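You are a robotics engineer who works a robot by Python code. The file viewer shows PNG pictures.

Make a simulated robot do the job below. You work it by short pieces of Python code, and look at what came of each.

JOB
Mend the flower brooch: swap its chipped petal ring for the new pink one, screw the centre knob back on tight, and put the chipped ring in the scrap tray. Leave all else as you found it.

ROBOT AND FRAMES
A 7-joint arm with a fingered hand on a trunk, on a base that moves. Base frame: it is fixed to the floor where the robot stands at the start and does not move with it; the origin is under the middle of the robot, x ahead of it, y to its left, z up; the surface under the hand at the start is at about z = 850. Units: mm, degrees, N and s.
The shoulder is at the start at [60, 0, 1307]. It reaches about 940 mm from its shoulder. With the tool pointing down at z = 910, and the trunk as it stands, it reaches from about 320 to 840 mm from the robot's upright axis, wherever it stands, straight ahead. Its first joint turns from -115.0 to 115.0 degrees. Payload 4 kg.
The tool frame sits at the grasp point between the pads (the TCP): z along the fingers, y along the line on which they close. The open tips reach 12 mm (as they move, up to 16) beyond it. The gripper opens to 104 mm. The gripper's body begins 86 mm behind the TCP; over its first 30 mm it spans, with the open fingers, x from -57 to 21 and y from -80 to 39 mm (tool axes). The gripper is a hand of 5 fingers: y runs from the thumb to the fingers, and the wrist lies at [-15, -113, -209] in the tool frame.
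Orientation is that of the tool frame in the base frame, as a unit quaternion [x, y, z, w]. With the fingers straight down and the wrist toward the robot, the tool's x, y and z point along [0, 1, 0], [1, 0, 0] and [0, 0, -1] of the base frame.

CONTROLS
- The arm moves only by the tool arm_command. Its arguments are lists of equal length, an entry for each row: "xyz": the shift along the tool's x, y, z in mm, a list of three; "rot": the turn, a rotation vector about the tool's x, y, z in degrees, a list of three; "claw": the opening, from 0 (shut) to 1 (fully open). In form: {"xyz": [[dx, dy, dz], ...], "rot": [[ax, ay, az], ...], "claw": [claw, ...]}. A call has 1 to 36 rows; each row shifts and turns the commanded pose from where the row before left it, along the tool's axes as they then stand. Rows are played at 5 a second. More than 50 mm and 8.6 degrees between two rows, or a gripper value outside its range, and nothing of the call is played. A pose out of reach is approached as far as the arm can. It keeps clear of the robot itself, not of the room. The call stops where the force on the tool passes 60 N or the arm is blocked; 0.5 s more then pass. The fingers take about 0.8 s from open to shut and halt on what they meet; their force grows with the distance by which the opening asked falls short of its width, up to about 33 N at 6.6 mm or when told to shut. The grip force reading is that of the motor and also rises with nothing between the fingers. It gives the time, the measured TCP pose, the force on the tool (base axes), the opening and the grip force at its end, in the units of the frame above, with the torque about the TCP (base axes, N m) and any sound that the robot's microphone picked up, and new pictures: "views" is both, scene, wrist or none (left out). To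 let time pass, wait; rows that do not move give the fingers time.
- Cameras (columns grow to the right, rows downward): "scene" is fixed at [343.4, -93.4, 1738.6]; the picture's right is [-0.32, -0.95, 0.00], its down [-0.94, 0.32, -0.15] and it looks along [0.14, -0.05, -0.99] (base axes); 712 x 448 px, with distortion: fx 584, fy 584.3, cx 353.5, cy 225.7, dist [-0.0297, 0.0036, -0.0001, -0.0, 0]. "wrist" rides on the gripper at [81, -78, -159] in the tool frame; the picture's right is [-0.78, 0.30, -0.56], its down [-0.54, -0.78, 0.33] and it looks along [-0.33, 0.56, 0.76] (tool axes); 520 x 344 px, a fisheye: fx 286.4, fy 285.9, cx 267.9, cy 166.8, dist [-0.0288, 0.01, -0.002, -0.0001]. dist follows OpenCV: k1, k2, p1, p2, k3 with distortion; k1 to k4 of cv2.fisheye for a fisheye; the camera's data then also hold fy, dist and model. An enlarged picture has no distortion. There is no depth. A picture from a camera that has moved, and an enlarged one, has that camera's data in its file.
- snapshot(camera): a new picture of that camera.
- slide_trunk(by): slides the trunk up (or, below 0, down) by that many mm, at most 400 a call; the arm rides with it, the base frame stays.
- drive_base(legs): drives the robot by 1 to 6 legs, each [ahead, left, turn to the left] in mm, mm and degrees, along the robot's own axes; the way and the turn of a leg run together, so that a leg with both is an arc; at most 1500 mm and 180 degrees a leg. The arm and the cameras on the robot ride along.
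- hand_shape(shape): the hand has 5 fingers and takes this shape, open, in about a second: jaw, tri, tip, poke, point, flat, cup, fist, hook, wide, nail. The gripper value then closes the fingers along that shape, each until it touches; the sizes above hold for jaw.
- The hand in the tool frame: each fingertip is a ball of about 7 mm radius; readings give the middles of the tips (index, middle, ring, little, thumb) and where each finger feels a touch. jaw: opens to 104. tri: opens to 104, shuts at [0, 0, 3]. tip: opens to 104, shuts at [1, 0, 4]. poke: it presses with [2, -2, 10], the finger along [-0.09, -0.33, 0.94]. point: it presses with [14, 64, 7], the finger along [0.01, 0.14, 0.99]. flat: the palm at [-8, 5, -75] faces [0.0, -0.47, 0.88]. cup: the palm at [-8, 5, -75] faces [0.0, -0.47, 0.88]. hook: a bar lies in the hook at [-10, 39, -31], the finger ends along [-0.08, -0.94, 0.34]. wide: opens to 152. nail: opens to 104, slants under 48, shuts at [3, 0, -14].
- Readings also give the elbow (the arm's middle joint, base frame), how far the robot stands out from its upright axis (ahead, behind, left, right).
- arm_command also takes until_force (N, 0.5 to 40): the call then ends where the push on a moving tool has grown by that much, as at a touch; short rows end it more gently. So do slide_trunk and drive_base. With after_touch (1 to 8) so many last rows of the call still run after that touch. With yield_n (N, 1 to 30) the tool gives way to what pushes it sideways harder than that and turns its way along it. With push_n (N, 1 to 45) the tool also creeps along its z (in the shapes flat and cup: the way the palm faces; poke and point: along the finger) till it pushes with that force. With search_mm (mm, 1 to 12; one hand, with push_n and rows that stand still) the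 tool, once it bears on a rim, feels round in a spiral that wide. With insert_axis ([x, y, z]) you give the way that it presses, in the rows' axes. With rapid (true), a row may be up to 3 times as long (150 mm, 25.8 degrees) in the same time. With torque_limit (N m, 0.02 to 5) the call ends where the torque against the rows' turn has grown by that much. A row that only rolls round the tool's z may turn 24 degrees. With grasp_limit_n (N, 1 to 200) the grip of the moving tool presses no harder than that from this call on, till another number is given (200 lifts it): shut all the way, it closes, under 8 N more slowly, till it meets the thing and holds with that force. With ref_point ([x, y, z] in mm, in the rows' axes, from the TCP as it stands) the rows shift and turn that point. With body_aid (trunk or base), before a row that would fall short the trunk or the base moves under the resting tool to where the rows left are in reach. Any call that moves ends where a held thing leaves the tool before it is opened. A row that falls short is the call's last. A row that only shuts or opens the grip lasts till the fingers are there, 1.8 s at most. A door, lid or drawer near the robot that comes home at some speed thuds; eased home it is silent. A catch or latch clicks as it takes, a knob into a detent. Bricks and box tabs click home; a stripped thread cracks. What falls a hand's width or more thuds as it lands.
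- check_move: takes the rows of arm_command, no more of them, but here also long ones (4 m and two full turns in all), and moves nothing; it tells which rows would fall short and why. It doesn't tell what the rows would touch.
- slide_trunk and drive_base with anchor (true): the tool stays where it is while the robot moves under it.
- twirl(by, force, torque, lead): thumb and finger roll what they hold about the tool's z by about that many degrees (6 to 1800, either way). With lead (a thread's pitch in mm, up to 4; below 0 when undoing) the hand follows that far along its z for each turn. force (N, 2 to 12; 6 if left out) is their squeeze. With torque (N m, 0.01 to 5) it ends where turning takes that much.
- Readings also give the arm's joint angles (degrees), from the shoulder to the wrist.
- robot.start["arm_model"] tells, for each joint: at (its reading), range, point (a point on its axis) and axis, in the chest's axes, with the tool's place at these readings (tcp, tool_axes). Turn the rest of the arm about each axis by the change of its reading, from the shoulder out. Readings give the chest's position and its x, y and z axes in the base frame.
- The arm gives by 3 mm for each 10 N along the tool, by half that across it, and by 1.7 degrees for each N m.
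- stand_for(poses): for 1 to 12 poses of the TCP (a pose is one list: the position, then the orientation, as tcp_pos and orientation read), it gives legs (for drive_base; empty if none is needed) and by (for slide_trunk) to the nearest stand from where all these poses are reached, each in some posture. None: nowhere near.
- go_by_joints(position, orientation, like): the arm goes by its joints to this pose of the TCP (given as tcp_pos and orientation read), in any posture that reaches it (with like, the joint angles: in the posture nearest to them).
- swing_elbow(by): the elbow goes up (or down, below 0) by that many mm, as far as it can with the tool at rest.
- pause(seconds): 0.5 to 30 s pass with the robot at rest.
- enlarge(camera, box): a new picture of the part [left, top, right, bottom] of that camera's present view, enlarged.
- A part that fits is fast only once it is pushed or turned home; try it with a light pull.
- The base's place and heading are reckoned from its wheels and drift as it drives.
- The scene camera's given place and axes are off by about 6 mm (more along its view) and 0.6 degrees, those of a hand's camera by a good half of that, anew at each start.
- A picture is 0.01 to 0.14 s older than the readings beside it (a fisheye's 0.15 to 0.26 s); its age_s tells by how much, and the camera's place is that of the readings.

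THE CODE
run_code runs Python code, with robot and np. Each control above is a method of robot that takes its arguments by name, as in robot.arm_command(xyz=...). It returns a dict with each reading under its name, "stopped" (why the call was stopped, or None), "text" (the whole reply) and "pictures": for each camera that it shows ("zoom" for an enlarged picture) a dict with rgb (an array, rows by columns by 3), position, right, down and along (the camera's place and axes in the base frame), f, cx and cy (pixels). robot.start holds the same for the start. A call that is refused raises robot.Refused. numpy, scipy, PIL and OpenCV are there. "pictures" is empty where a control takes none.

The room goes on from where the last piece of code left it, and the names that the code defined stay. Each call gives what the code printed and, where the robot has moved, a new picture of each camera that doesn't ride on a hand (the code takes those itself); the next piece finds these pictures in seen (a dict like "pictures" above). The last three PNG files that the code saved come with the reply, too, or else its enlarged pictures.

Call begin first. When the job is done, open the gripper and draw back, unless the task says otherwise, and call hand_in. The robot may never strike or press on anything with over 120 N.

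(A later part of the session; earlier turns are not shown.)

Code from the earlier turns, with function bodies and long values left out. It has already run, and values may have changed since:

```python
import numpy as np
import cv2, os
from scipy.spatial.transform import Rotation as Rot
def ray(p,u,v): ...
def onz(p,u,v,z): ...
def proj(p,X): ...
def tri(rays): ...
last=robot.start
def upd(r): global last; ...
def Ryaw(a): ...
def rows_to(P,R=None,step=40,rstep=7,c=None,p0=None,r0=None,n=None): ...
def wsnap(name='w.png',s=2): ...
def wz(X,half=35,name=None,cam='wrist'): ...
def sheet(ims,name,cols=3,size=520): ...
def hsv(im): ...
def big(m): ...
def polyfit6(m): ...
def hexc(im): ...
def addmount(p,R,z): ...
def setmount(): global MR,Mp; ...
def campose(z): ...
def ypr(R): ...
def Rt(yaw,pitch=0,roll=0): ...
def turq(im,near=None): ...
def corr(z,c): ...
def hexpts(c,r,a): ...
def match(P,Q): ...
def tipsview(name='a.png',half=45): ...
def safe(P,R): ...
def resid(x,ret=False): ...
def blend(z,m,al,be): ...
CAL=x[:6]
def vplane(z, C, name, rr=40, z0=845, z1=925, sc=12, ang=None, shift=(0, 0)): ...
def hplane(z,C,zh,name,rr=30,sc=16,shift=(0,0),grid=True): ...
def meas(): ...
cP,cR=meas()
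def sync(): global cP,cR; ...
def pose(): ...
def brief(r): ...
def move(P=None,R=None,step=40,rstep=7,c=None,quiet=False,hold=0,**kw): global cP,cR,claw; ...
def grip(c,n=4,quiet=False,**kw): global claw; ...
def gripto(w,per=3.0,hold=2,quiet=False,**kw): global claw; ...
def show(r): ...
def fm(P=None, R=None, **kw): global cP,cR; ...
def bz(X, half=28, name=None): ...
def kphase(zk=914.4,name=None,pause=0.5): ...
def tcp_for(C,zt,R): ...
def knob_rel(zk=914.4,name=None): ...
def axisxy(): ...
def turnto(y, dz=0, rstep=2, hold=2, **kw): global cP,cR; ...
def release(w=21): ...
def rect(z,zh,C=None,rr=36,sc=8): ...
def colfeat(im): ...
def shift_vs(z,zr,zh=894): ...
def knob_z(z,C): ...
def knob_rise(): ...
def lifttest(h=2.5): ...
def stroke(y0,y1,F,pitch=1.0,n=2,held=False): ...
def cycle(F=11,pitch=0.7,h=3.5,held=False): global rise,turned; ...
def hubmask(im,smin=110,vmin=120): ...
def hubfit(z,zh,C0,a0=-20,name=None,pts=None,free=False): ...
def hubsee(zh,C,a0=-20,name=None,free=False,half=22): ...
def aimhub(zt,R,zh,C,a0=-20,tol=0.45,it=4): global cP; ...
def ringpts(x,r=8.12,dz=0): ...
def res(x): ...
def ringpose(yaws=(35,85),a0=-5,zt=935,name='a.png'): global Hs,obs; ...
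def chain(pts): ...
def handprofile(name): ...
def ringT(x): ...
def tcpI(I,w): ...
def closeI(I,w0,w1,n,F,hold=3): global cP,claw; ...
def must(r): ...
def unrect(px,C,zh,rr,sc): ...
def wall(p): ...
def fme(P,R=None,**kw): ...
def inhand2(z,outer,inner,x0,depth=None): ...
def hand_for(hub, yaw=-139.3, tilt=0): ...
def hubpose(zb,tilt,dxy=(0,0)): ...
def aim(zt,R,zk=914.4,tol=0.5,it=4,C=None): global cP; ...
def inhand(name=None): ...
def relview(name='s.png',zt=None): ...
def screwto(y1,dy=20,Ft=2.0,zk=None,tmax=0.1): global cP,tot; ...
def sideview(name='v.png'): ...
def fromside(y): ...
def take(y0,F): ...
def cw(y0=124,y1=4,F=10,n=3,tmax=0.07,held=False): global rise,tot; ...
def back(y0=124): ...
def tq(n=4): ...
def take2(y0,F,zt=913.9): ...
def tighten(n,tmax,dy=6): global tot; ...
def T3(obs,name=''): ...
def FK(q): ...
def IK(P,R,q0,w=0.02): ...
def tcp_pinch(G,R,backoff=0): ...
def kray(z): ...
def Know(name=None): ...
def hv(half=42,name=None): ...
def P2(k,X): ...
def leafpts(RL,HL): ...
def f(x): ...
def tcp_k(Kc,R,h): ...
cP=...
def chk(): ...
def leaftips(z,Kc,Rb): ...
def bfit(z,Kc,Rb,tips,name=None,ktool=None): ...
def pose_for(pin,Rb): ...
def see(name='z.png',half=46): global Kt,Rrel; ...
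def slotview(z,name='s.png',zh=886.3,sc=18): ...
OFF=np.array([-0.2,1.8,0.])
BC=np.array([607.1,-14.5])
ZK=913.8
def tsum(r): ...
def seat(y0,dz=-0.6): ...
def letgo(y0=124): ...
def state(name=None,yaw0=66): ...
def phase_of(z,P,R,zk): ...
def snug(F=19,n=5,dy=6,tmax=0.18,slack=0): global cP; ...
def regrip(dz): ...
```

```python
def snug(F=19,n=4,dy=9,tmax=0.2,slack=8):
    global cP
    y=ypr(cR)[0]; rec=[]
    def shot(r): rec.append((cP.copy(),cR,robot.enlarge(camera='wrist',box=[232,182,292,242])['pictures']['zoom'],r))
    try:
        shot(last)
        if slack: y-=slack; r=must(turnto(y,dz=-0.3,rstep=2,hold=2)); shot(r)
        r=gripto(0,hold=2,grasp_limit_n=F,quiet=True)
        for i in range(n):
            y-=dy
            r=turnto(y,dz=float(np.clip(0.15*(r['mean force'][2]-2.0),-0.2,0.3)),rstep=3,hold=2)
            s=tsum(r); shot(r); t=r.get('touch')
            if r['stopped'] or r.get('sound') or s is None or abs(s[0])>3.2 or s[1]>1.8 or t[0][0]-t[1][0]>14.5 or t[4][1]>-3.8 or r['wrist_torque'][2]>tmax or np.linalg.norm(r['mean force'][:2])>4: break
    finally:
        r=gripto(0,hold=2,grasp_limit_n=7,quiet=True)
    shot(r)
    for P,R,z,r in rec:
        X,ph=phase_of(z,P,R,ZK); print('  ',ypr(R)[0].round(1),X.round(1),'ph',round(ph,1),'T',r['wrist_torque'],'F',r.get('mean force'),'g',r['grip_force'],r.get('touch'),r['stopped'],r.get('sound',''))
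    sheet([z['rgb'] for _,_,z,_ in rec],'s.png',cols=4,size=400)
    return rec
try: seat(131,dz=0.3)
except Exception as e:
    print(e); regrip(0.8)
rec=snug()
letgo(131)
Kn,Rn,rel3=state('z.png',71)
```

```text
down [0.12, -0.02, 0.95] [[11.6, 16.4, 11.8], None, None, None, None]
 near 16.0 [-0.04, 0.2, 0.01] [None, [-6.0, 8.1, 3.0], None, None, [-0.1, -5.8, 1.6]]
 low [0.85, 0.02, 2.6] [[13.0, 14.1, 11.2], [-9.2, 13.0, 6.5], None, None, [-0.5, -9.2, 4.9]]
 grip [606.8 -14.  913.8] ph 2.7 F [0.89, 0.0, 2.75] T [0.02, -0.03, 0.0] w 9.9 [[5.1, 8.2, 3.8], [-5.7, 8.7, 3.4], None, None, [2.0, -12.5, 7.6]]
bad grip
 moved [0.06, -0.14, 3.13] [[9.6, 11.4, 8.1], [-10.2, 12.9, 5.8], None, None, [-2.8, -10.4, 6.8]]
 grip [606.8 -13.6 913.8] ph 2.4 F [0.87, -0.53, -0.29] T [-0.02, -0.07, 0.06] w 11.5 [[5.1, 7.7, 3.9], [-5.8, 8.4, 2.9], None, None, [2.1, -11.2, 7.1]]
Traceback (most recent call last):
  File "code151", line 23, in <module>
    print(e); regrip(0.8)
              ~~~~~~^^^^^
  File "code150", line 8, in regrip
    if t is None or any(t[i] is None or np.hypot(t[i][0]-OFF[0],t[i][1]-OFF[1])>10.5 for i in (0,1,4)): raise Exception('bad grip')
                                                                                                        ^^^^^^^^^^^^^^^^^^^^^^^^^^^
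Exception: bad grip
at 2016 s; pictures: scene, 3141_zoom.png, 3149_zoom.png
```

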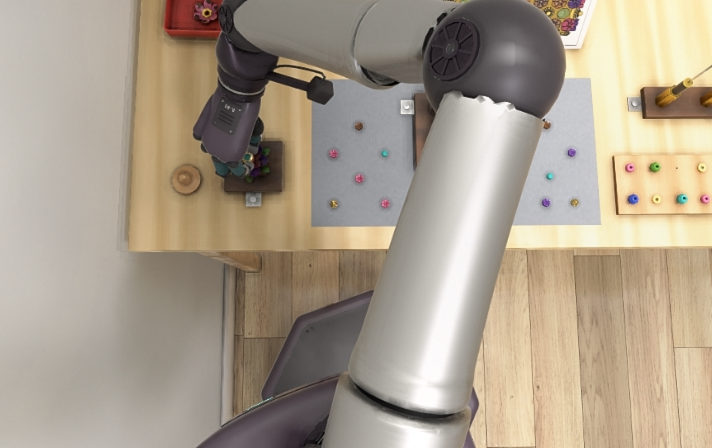

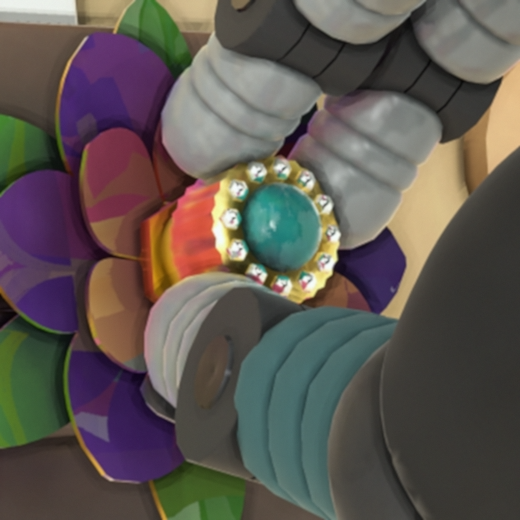

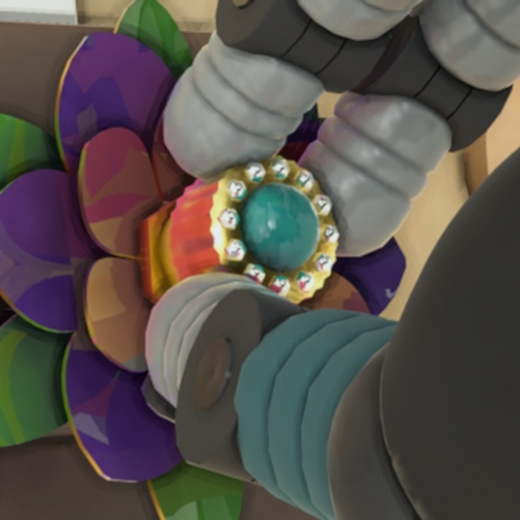

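```python
regrip(1.3)
print(cP)
rec=snug()
letgo(131)
Kn,Rn,rel3=state('z.png',71)
```

```text
moved [-0.29, 0.14, 1.28] [[11.9, 14.8, 12.1], None, None, None, [-4.8, -14.3, 9.8]]
 grip [606.3 -13.4 913.8] ph 2.8 F [0.1, -0.17, 0.16] T [0.01, 0.04, 0.02] w 11.2 [[4.9, 8.6, 4.0], [-5.2, 9.2, 3.8], None, None, [0.6, -5.4, 3.0]]
[608.12996434 -15.98968905 916.2       ]
   131.0 [606.3 -13.5 913.8] ph 2.6 T [0.01, 0.04, 0.02] F [0.1, -0.17, 0.16] g 7.2 [[4.9, 8.6, 4.0], [-5.2, 9.2, 3.8], None, None, [0.6, -5.4, 3.0]] None 
   123.0 [606.8 -13.2 913.8] ph 1.6 T [0.01, 0.01, 0.03] F [0.14, -0.07, 0.97] g 7.0 [[5.4, 8.0, 3.7], [-4.9, 8.5, 3.5], None, None, [0.7, -7.7, 2.6]] None 
   114.0 [607.  -13.2 913.8] ph 0.6 T [0.03, 0.0, 0.07] F [-0.16, -1.2, 1.92] g 19.1 [[5.1, 6.6, 2.8], [-5.5, 9.2, 4.7], None, None, [-1.5, -6.0, 3.1]] None 
   105.0 [607.9 -12.7 913.8] ph 28.5 T [0.04, -0.03, 0.13] F [-0.58, -0.35, 2.39] g 18.6 [[5.5, 6.4, 3.2], [-5.7, 8.9, 6.3], None, None, [-1.3, -5.5, 2.6]] None 
   96.0 [608.4 -12.9 913.8] ph 20.6 T [0.06, 0.03, 0.16] F [-0.49, 0.29, 1.79] g 18.9 [[4.9, 7.0, 3.2], [-5.3, 9.2, 5.8], None, None, [-1.6, -5.9, 1.7]] None 
   87.0 [608.6 -13.1 913.8] ph 12.3 T [0.03, -0.01, 0.13] F [-0.71, 0.18, 2.05] g 18.8 [[5.3, 6.9, 3.0], [-5.5, 8.9, 6.1], None, None, [0.3, -5.7, 3.2]] None 
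Traceback (most recent call last):
  File "code152", line 3, in <module>
    rec=snug()
  File "code151", line 18, in snug
    X,ph=phase_of(z,P,R,ZK); print('  ',ypr(R)[0].round(1),X.round(1),'ph',round(ph,1),'T',r['wrist_torque'],'F',r.get('mean force'),'g',r['grip_force'],r.get('touch'),r['stopped'],r.get('sound',''))
         ~~~~~~~~^^^^^^^^^^
  File "code149", line 3, in phase_of
    c,m=turq(z['rgb'],np.array([300,260])); X=onz(q,*c,zk); t=np.radians(np.arange(0,360,2.)); acc=0; b=z['rgb'][...,2].astype('f4')
        ~~~~^^^^^^^^^^^^^^^^^^^^^^^^^^^^^^
  File "code10", line 11, in turq
    return best[1],best[2]
           ~~~~^^^
TypeError: 'NoneType' object is not subscriptable
at 2031 s; pictures: scene, 3168_zoom.png, 3170_zoom.png, 3172_zoom.png
```

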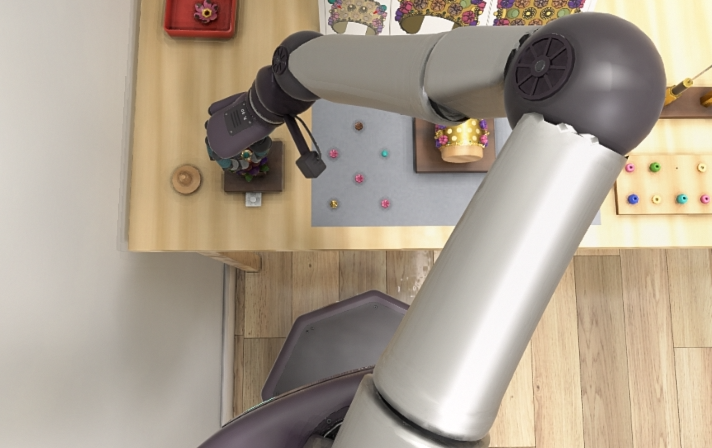

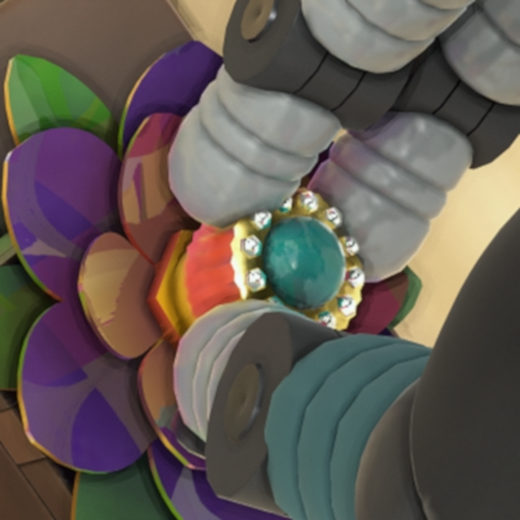

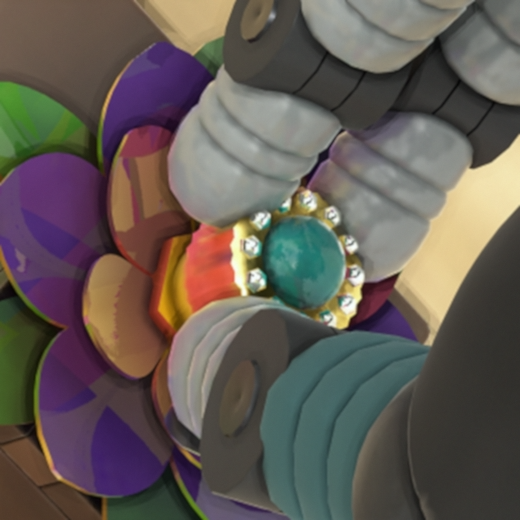

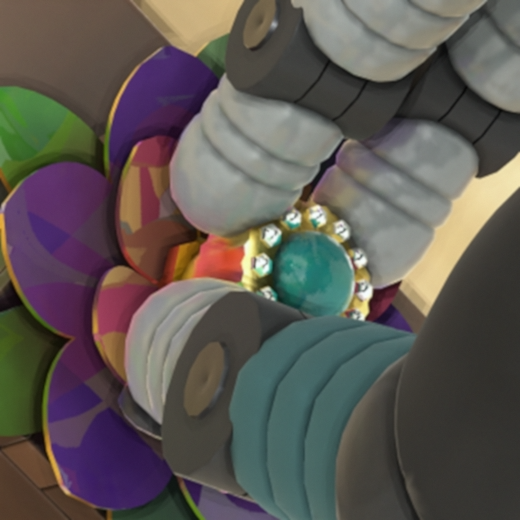

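```python
r=gripto(10,per=4,hold=1,grasp_limit_n=2); z1=robot.enlarge(camera='wrist',box=[222,172,302,252])['pictures']['zoom']
r=gripto(15,per=1.0,hold=2); z2=robot.enlarge(camera='wrist',box=[222,172,302,252])['pictures']['zoom']
sheet([z1['rgb'],z2['rgb']],'s.png',cols=2)
```

```text
t 2032.5 c 10.0 w 10.0 g 0.0 I [7.7, 8.8, 3.6] T [3.8, -12.3, 2.7] F [-2.2, 0.49, 3.06] T [0.02, -0.01, 0.01] {'touch': [[5.4, 7.0, 4.6], [-5.9, 8.9, 5.1], None, None, [0.6, -5.5, 3.9]]} None
t 2034.2 c 15.0 w 15.7 g 0.1 I [8.4, 12.9, 3.1] T [3.0, -13.7, 2.1] F [-1.22, 0.22, 1.04] T [-0.01, -0.01, -0.03] {'touch': [[5.0, 8.3, 2.4], None, None, None, None]} None
at 2034 s; pictures: scene, s.png
```

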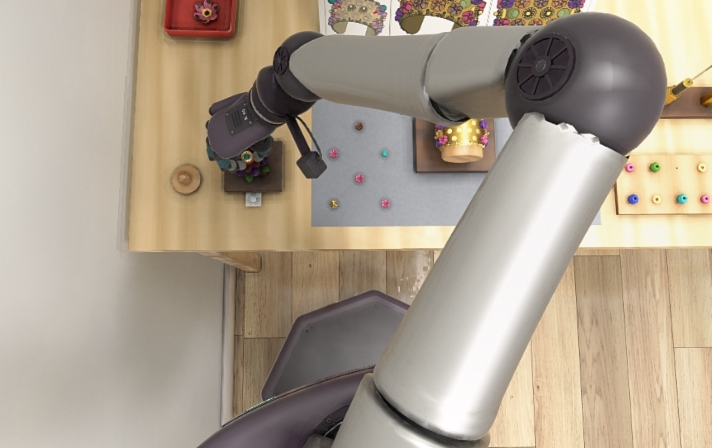

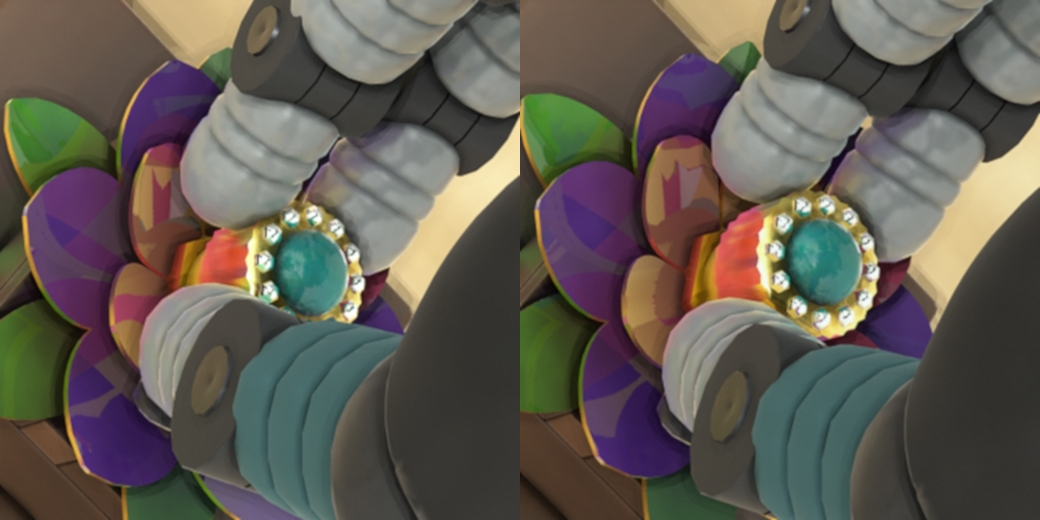

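```python
r=gripto(19,per=1.0,hold=2)
r=must(move([cP[0],cP[1],927],step=2,hold=2,quiet=True)); show(r)
r=must(turnto(131,rstep=5)); sync()
aim(926,Rt(131),zk=ZK,tol=0.5,it=3)
Kn,Rn,rel3=state('z.png',71)
```

```text
t 2036.1 c 19.0 w 18.4 g 0.0 I [8.4, 12.9, 3.1] T [2.8, -15.8, 3.5] F [-0.15, 0.37, 1.0] T [0.0, 0.0, 0.02] {'touch': [None, [-13.2, 15.9, 10.6], None, None, [-1.7, -17.7, 12.1]]} None
t 2038.2 c 19.0 w 19.5 g 0.0 I [9.0, 16.4, 4.1] T [-0.2, -17.7, 2.2] F [-0.02, -0.13, 0.25] T [0.01, 0.0, 0.01] {} None
  aim [-0.55 -1.03] [ 0.6 -0.3  0.1] phase 15.7 
  aim [-0.54 -0.95] [ 0.6 -0.2 -0. ] phase 15.8 
  aim [-0.07  0.04] [ 1.  -1.1  0.3] phase 15.7 
  K [606.91 -15.   914.79] ypr [71.3 -1.5 -0.3] tool [ 0.27  1.54 11.33] rms 0.79 [2, 3, 4, 5]
  K [606.91 -15.   914.79] ypr [71.4 -1.5 -0.3] tool [ 0.27  1.54 11.33] rms 0.78 [2, 3, 4, 5]
  phase 15.8 brooch yaw 71.4 relative 4.5
at 2045 s; pictures: scene, z.png
```

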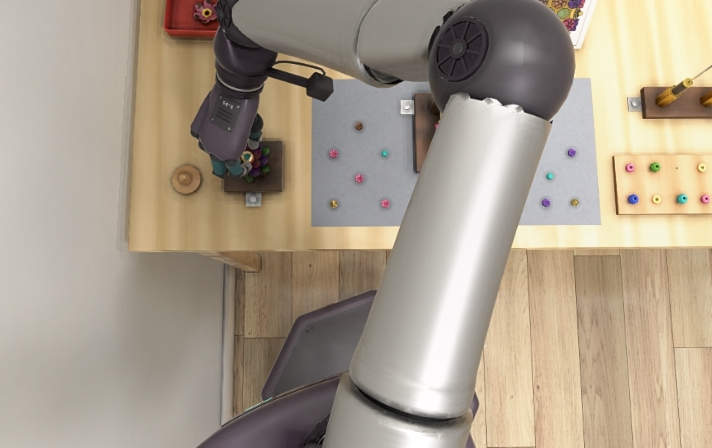

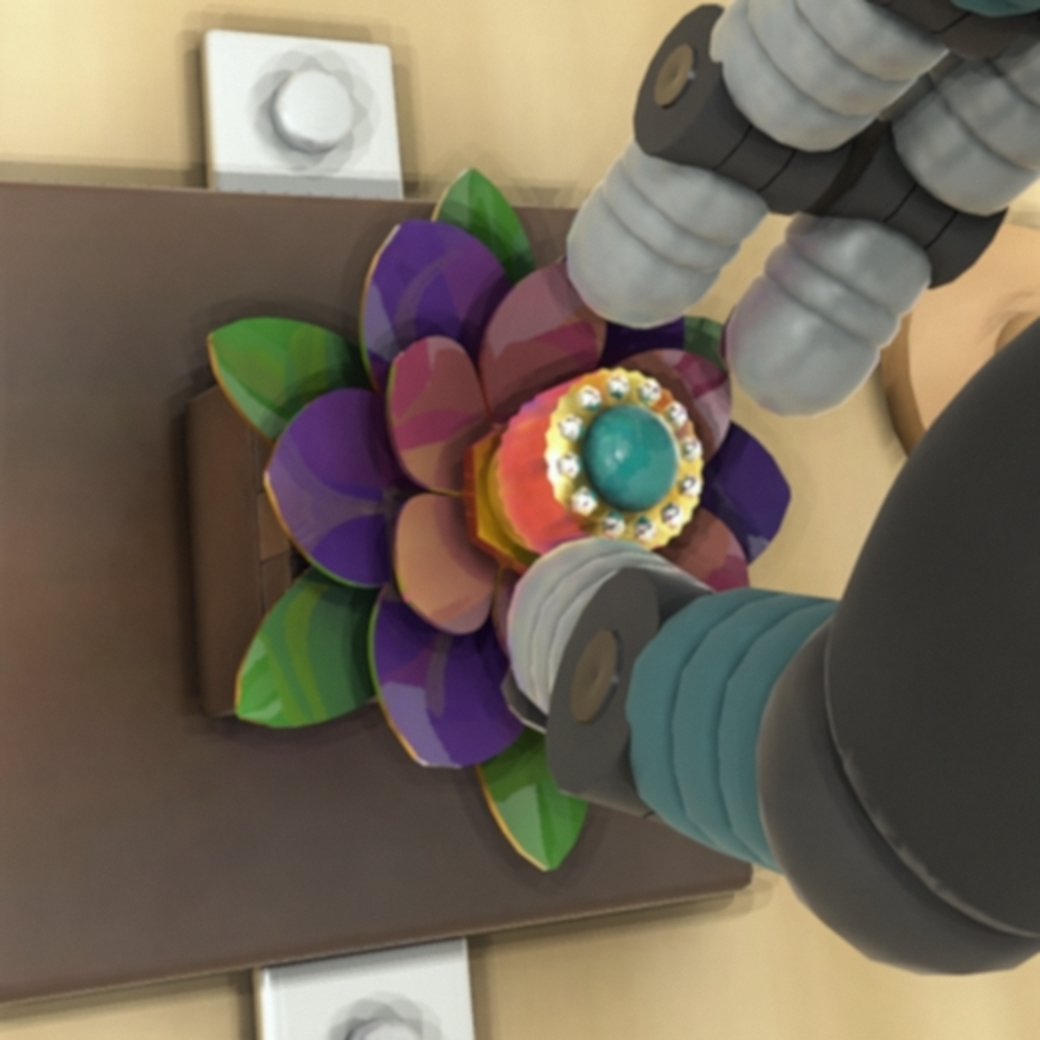

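```python
ZK=914.7
def snug(F=19,n=4,dy=9,tmax=0.2,slack=8):
    global cP
    y=ypr(cR)[0]; rec=[]
    def shot(r): rec.append((cP.copy(),cR,robot.enlarge(camera='wrist',box=[232,182,292,242])['pictures']['zoom'],r))
    try:
        shot(last)
        if slack: y-=slack; r=must(turnto(y,dz=-0.3,rstep=2,hold=2)); shot(r)
        r=gripto(0,hold=2,grasp_limit_n=F,quiet=True)
        for i in range(n):
            y-=dy
            r=turnto(y,dz=float(np.clip(0.15*(r['mean force'][2]-2.0),-0.2,0.3)),rstep=3,hold=2)
            s=tsum(r); shot(r); t=r.get('touch')
            if r['stopped'] or r.get('sound') or s is None or abs(s[0])>3.4 or s[1]>1.8 or t[0][0]-t[1][0]>14.5 or t[4][1]>-3.8 or r['wrist_torque'][2]>tmax or np.linalg.norm(r['mean force'][:2])>4: break
    finally:
        r=gripto(9,per=9,hold=1,grasp_limit_n=3,quiet=True); r=gripto(15,per=1.2,hold=2,quiet=True)
    shot(r)
    for P,R,z,r in rec:
        try: X,ph=phase_of(z,P,R,ZK)
        except Exception: X,ph=np.zeros(3),-1
        print('  ',ypr(R)[0].round(1),X.round(1),'ph',round(ph,1),'T',r['wrist_torque'],'F',r.get('mean force'),'g',r['grip_force'],r.get('touch'),r['stopped'],r.get('sound',''))
    sheet([z['rgb'] for _,_,z,_ in rec],'s.png',cols=4,size=400)
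    return rec
aim(926,Rt(131),zk=ZK,tol=0.5,it=3)
try: seat(131,dz=0.6)
except Exception as e:
    print(e); regrip(1.2)
rec=snug()
```

```text
aim [-0.16 -0.58] [ 1.  -1.1  0.4] phase 15.8 
  aim [0.23 0.15] [ 0.4 -2.6 -0.7] phase 15.8 
 down [0.38, 0.06, -0.35] None
 near 15.1 [-0.05, 0.24, 0.23] [None, [-5.0, 9.1, 4.2], None, None, [0.0, -6.5, 2.6]]
 low [-0.28, -0.02, 0.54] [None, [-6.2, 8.5, 2.8], None, None, [-0.5, -6.1, 2.0]]
 grip [606.7 -14.7 914.7] ph 15.4 F [-0.07, -0.09, 0.74] T [0.01, 0.0, 0.01] w 12.4 [[4.3, 9.4, 3.4], [-5.7, 8.9, 4.4], None, None, [0.5, -5.9, 1.2]]
   131.0 [606.7 -14.6 914.7] ph 15.5 T [0.01, 0.0, 0.01] F [-0.07, -0.09, 0.74] g 7.5 [[4.3, 9.4, 3.4], [-5.7, 8.9, 4.4], None, None, [0.5, -5.9, 1.2]] None 
   123.0 [606.9 -14.3 914.7] ph 14.1 T [0.01, 0.02, 0.05] F [0.6, 0.46, 1.47] g 6.7 [[3.0, 9.0, 3.3], [-6.4, 9.7, 4.4], None, None, [-1.7, -5.3, 1.9]] None 
   114.0 [606.9 -14.2 914.7] ph 12.6 T [0.04, -0.01, 0.07] F [-0.24, 0.07, 0.22] g 19.0 [[5.3, 8.1, 3.2], [-4.8, 9.8, 5.7], None, None, [-1.1, -5.0, 2.5]] None 
   105.0 [606.8 -13.8 914.7] ph 11.3 T [0.02, 0.04, 0.15] F [0.08, -0.8, 2.05] g 19.0 [[6.3, 8.3, 4.5], [-6.1, 10.4, 4.0], None, None, [-0.7, -5.3, 2.1]] None 
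   96.0 [0. 0. 0.] ph -1 T [0.03, 0.07, 0.0] F [-1.67, 2.85, 3.76] g 18.6 [None, [-7.0, 5.6, 3.6], None, None, None] None 
   96.0 [606.8 -17.9 914.7] ph 15.6 T [-0.03, 0.01, 0.02] F [0.35, -0.04, 0.06] g 0.1 None None
at 2066 s; pictures: scene, s.png
```

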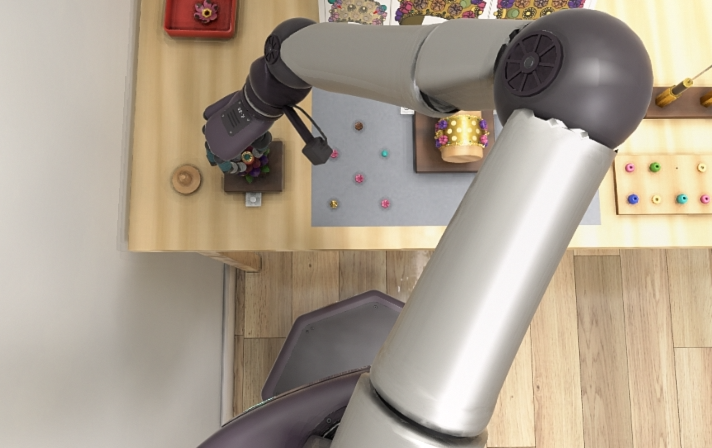

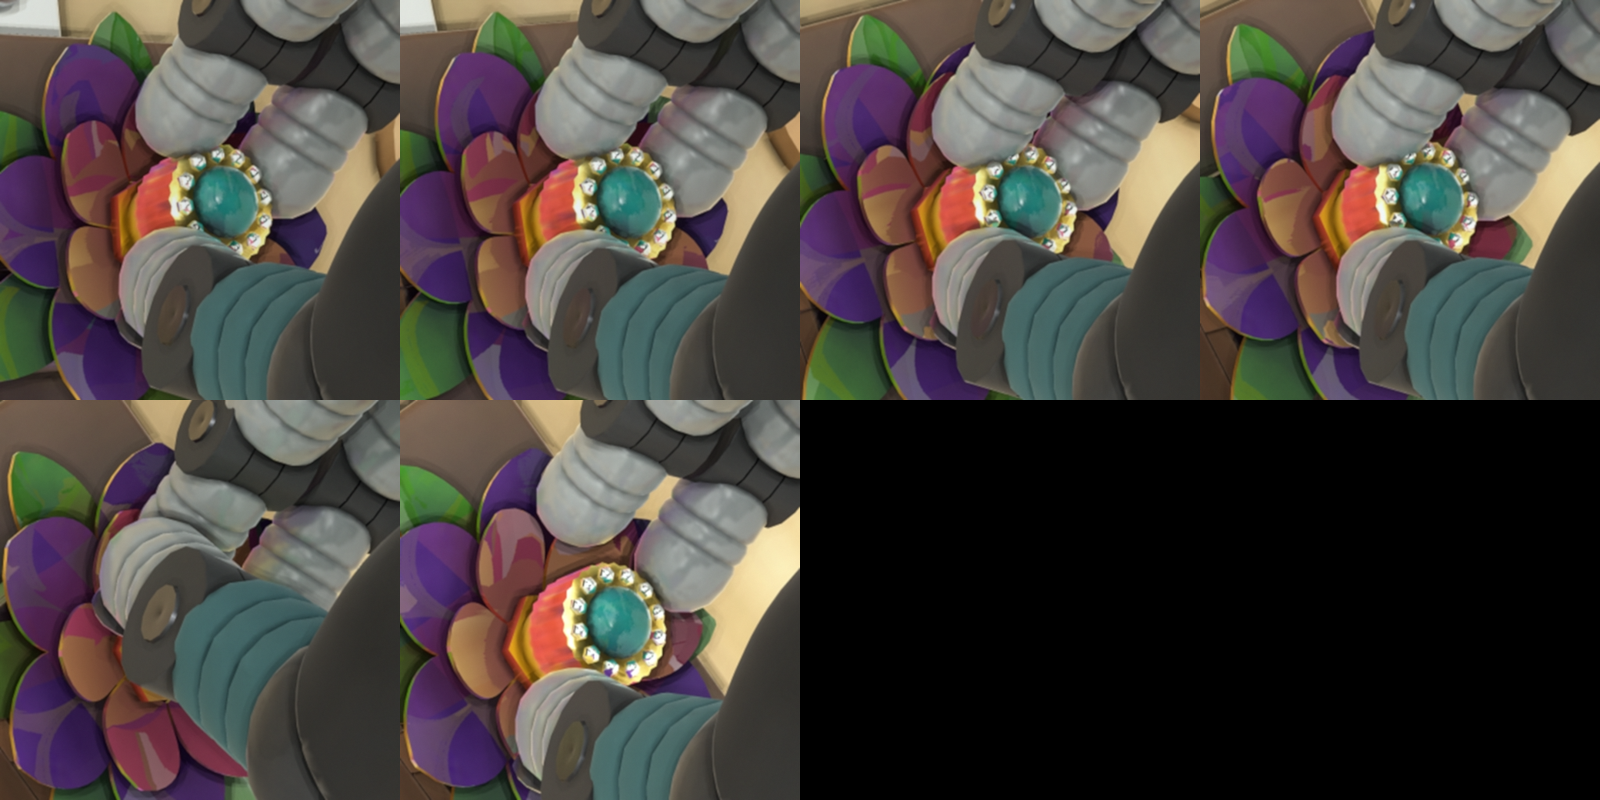

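```python
r=gripto(19,per=1.0,hold=2)
r=must(move([cP[0],cP[1],928],step=2,hold=2,quiet=True)); show(r)
r=must(turnto(131,rstep=5)); sync()
fme(tcp_for(BC,928,Rt(131)),Rt(131),step=2,quiet=True)
Kn,Rn,rel4=state('z.png',71)
```

```text
t 2067.7 c 19.0 w 17.8 g 0.1 I [9.4, 16.2, 3.5] T [0.1, -17.3, 2.8] F [0.11, 0.17, -0.03] T [0.01, 0.02, -0.05] {} None
t 2069.6 c 19.0 w 17.8 g 0.1 I [9.4, 16.2, 3.5] T [0.1, -17.3, 2.8] F [0.5, 0.47, 0.3] T [0.03, 0.03, 0.02] {} None
    joints [34.9, 73.4, 46.4, 84.2, -22.0, 63.9, -120.9] elbow [463.2, -239.2, 1356.8] wall 446
  K [607.56 -15.18 914.37] ypr [71.4 -1.4 -0.4] tool [-0.32  1.11 13.61] rms 0.72 [2, 3, 4, 5]
  K [607.56 -15.18 914.36] ypr [71.4 -1.4 -0.4] tool [-0.32  1.11 13.61] rms 0.71 [2, 3, 4, 5]
  phase 15.6 brooch yaw 71.4 relative 4.2
at 2073 s; pictures: scene, z.png
```

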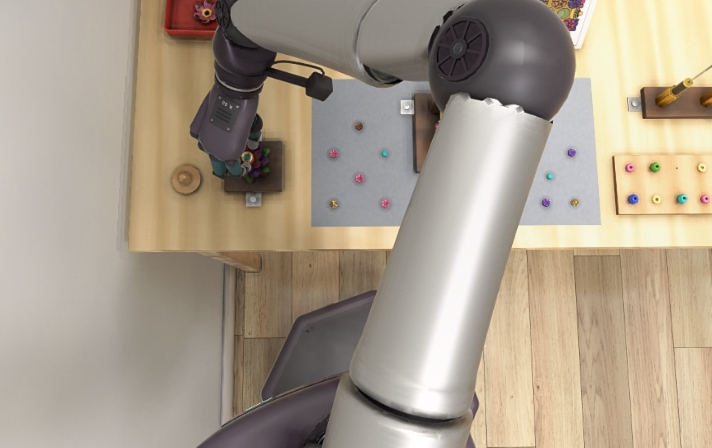

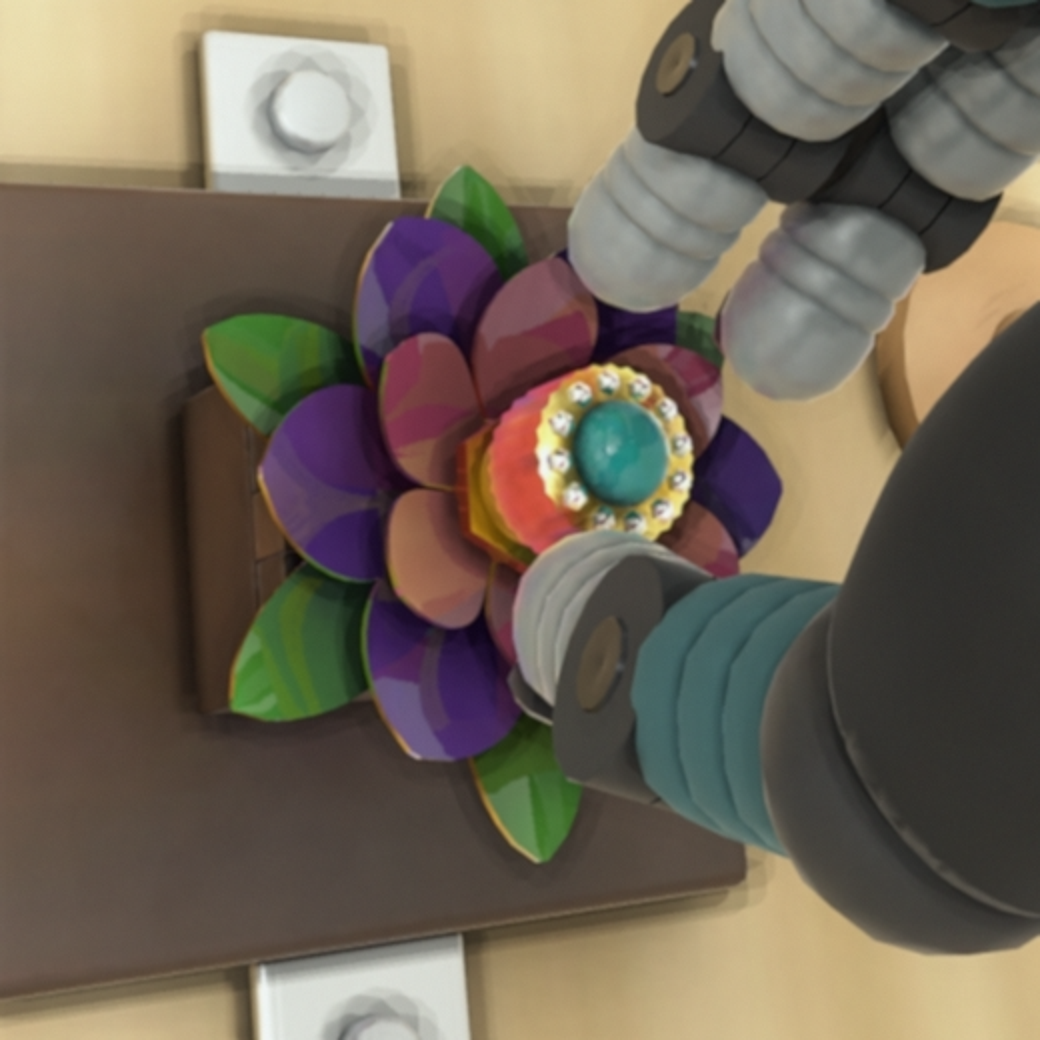

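```python
ZK=914.4
aim(926,Rt(131),zk=ZK,tol=0.5,it=4)
try: seat(131,dz=-0.4)
except Exception as e:
    print(e)
    try: regrip(1.0)
    except Exception as e: print(e); regrip(0.9)
ts=[]
for i in range(3):
    r=upd(robot.pause(seconds=0.5)); t=r['touch']; ts.append(t[0]+t[1]+t[4])
print(np.mean(ts,0).round(1),cP,r['mean force'])
b,_=inhand('z.png')
```

```text
aim [ 0.86 -0.24] [-0.3 -0.9 -0. ] phase 15.6 
  aim [-0.01 -0.26] [-0.4 -1.6  0.6] phase 15.7 
 down [-0.29, -0.41, -0.76] None
 near 12.6 [-0.28, 0.12, -0.09] [None, [-5.1, 8.7, 4.2], None, None, None]
 low [-0.22, 0.61, 2.48] [[10.6, 12.9, 12.1], [-5.0, 8.7, 4.1], None, None, [-4.6, -15.4, 10.6]]
 grip [607.7 -14.6 914.4] ph 14.8 F [1.07, -0.74, 0.43] T [-0.06, -0.07, 0.0] w 10.1 [[4.4, 6.6, 4.1], [-6.7, 9.1, 4.0], None, None, [0.5, -12.1, 7.6]]
bad grip
 moved [-0.21, -0.2, 0.02] [[3.2, 6.8, 4.6], [-5.1, 8.4, 4.1], None, None, [-0.7, -6.5, 2.4]]
 grip [608.2 -14.2 914.4] ph 16.1 F [-0.03, -0.02, -0.05] T [-0.02, -0.03, -0.01] w 9.7 [[5.3, 6.4, 2.9], [-5.4, 8.3, 3.6], None, None, [-0.5, -8.1, 4.4]]
[ 4.9  5.8  3.1 -5.9  7.9  4.4 -0.3 -7.   3.9] [608.12996434 -15.98968905 915.        ] [0.19, -0.36, 0.4]
  turq px [302.4 272.7] X [608.22 -14.58 914.8 ] tool [-0.99  1.01  0.2 ] [[4.9, 6.4, 2.7], [-6.4, 8.6, 3.6], None, None, [-0.8, -8.3, 3.8]]
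at 2094 s; pictures: scene, z.png
```

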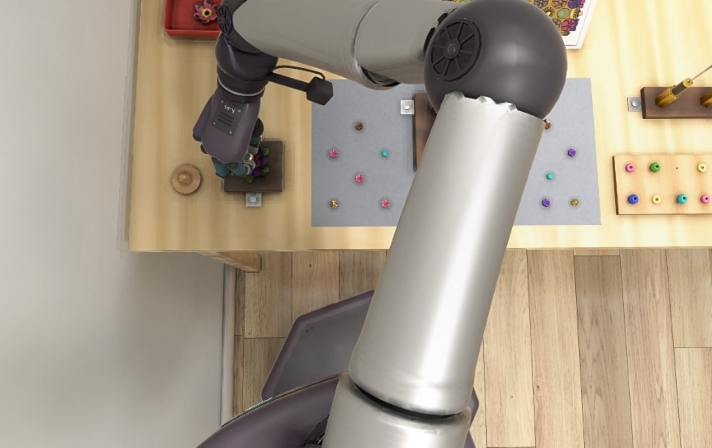

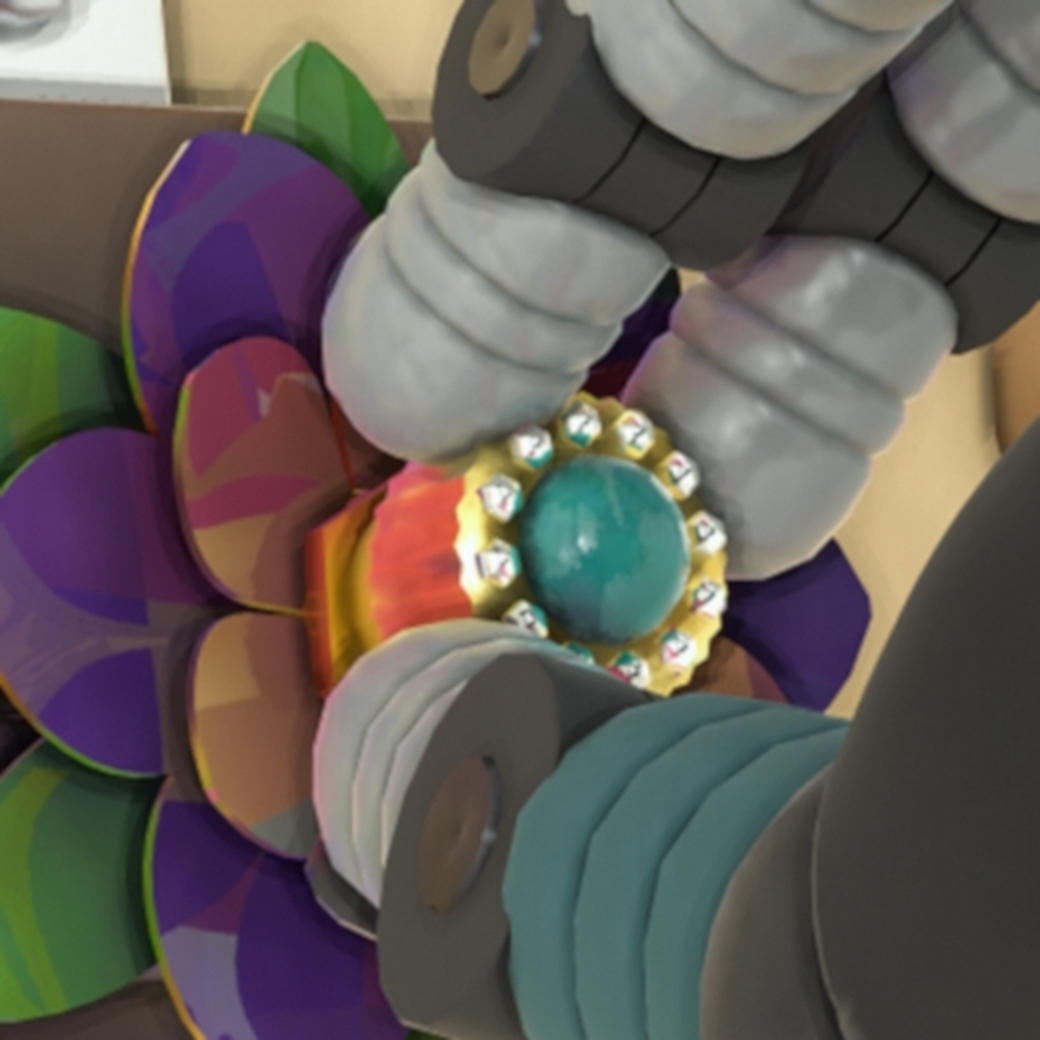

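```python
rec=snug(n=4,slack=8)
```

```text
131.0 [608.2 -14.3 914.4] ph 16.0 T [-0.01, -0.03, 0.0] F [0.33, -0.15, 0.13] g 10.3 [[4.9, 6.4, 2.7], [-6.4, 8.6, 3.6], None, None, [-0.8, -8.3, 3.8]] None 
   123.0 [608.4 -14.2 914.4] ph 14.5 T [-0.04, 0.02, 0.03] F [-0.92, 0.5, 0.75] g 9.7 [[5.5, 6.0, 3.9], [-6.0, 8.8, 4.3], None, None, [-0.7, -8.4, 3.9]] None 
   114.0 [608.1 -13.6 914.4] ph 13.1 T [0.0, 0.02, 0.08] F [-1.64, -0.33, 0.19] g 19.3 [[5.7, 5.3, 2.8], [-7.8, 8.9, 4.7], None, None, [-0.6, -6.4, 2.3]] None 
   114.0 [605.5 -16.8 914.4] ph 15.0 T [0.0, 0.04, 0.01] F [0.31, 0.56, 1.71] g 0.0 [[13.1, 15.4, 11.4], None, None, None, [4.4, -15.2, 9.9]] None
at 2101 s; pictures: scene, s.png
```

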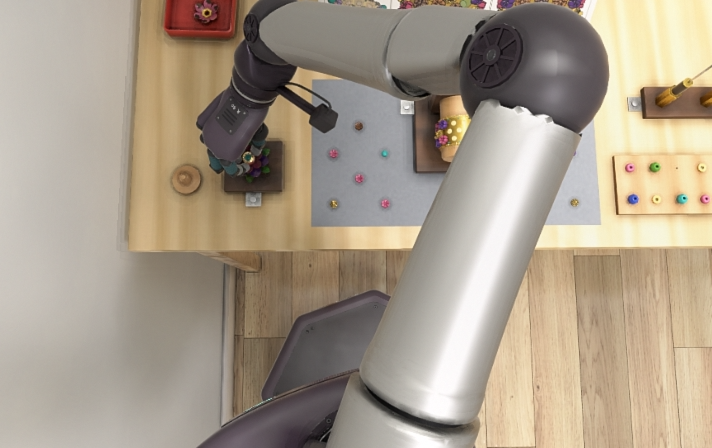

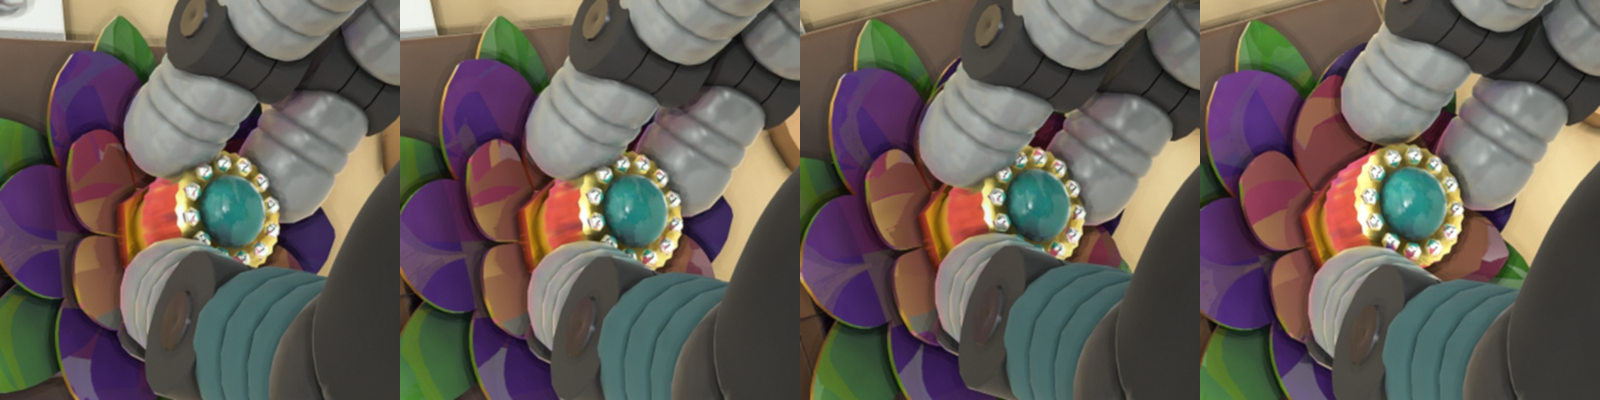

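```python
r=must(move(cP+[0,0,2],step=1,hold=1,quiet=True)); r=gripto(18,per=1.0,hold=2)
r=must(move([cP[0],cP[1],927],step=2,hold=2,quiet=True)); show(r)
r=must(turnto(131,rstep=5))
aim(926,Rt(131),zk=ZK,tol=0.5,it=3)
Kn,Rn,rel5=state('z.png',71)
```

```text
t 2104.1 c 18.0 w 17.9 g 0.1 I [9.4, 15.7, 4.2] T [0.4, -16.8, 2.8] F [0.04, 0.09, 0.41] T [0.01, -0.03, 0.01] {'touch': [[12.8, 15.8, 12.0], None, None, None, None]} None
t 2105.8 c 18.0 w 17.9 g 0.1 I [9.4, 15.7, 4.2] T [0.4, -16.8, 2.8] F [-0.1, -0.01, 0.22] T [-0.05, 0.02, 0.0] {} None
  aim [ 0.44 -0.32] [-1.1 -0.2 -0.6] phase 15.8 
  aim [ 0.43 -0.32] [-1.1 -0.2 -0.5] phase 15.7 
  aim [-0.29 -0.27] [-0.3 -1.6 -0.3] phase 15.8 
  K [606.82 -14.33 914.01] ypr [71.7 -1.1 -0.5] tool [-0.1   2.11 11.87] rms 0.65 [2, 3, 4, 5]
  K [606.82 -14.33 914.01] ypr [71.7 -1.1 -0.5] tool [-0.1   2.11 11.88] rms 0.65 [2, 3, 4, 5]
  phase 15.8 brooch yaw 71.7 relative 4.1
at 2111 s; pictures: scene, z.png
```

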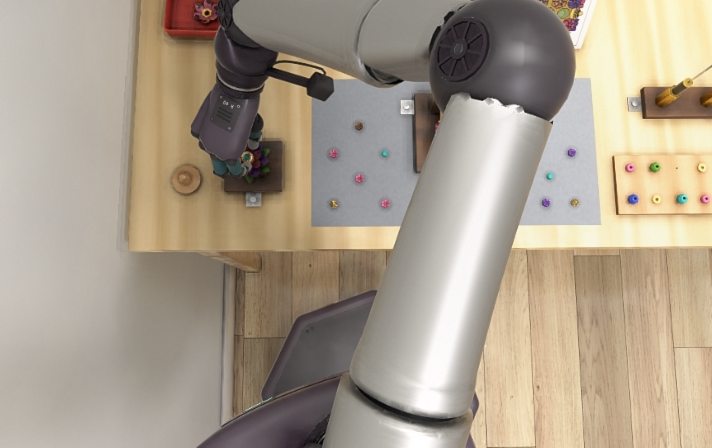

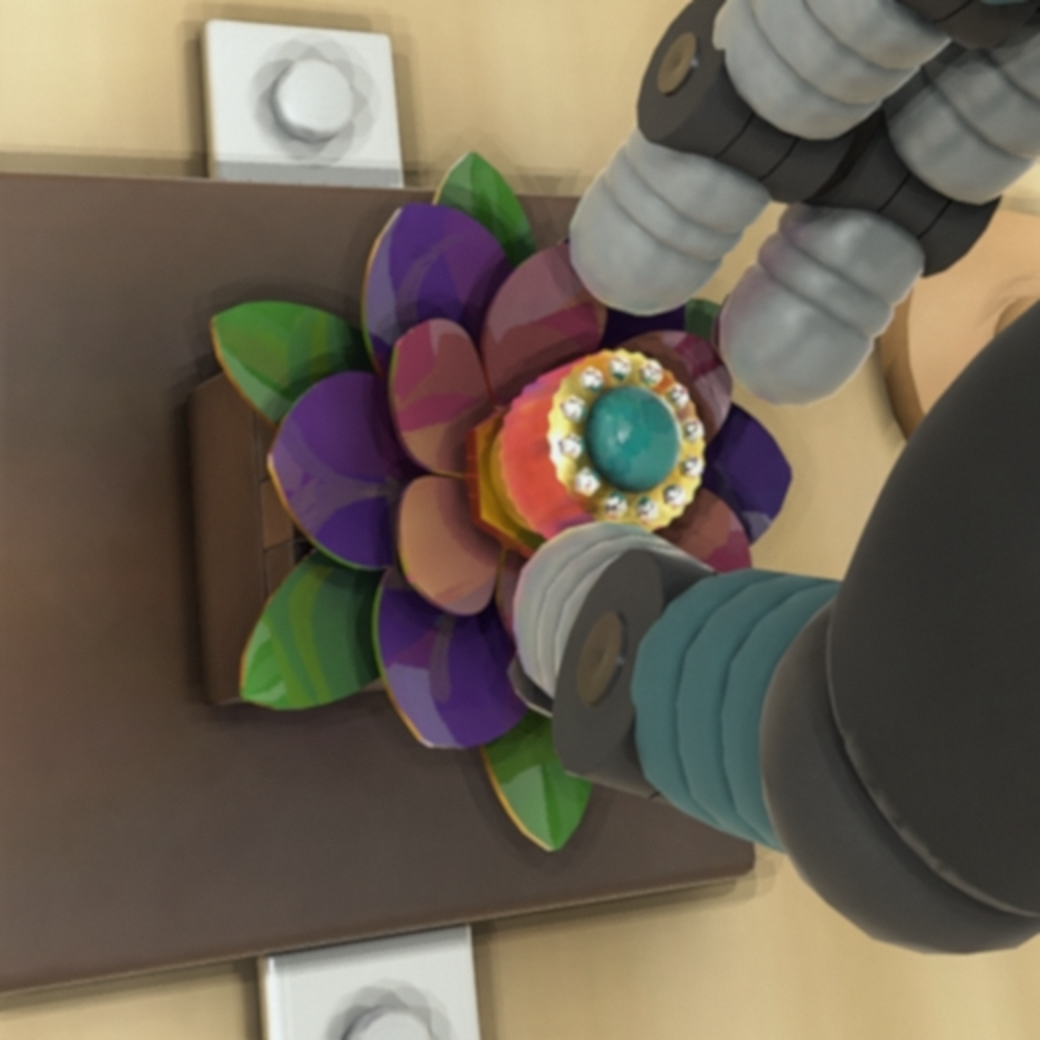

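```python
R=Rt(131)
r=must(move(tcp_for(BC,918.6,R),R,step=2,hold=2,quiet=True))
for i in range(10):
    r=must(move(cP+[0,0,-0.5],R,step=0.5,hold=2,quiet=True))
    if r.get('touch'): break
h0=cP[2]; print(h0,r['mean force'],r.get('touch'))
X,ph,a=kphase(h0-2.0); print(X,cR.inv().apply(X-cP))
r=gripto(13.5,per=1.0,hold=2,grasp_limit_n=2,quiet=True); print(' near',r['width'],r['mean force'],r.get('touch'))
r=must(move(cP+[0,0,-1.2],R,step=0.6,hold=2,quiet=True)); print(' low',r['mean force'],r.get('touch'))
r=gripto(7,per=1.5,hold=2,grasp_limit_n=6,quiet=True)
r=gripto(0,per=2,hold=3,grasp_limit_n=10,quiet=True)
ts=[]
for i in range(3):
    r=upd(robot.pause(seconds=0.5)); t=r['touch']; ts.append(t[0]+t[1]+t[4])
print(np.mean(ts,0).round(1),cP,r['mean force'])
b,_=inhand('z.png')
```

```text
914.6 [-0.1, -0.5, 0.0] [[10.9, 15.6, 12.2], None, None, None, None]
[606.44640738 -13.09562284 912.6       ] [-0.62808171  3.28869223  2.        ]
 near 15.5 [-0.01, -0.04, 0.1] [None, [-4.6, 10.3, 3.7], None, None, [-0.9, -6.1, 2.7]]
 low [-0.16, 0.73, 0.42] [[10.8, 14.3, 11.3], [-4.6, 9.6, 4.1], None, None, None]
[  4.    9.2   3.7  -5.1   9.2   4.5   2.3 -10.9   7.9] [608.12996434 -15.98968905 913.4       ] [0.51, -0.23, 0.7]
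  turq px [300.5 257.8] X [606.79 -14.09 913.2 ] tool [-0.23  2.32  0.2 ] [[4.2, 8.9, 4.1], [-5.2, 9.3, 3.9], None, None, [2.1, -11.6, 8.0]]
at 2127 s; pictures: scene, z.png
```

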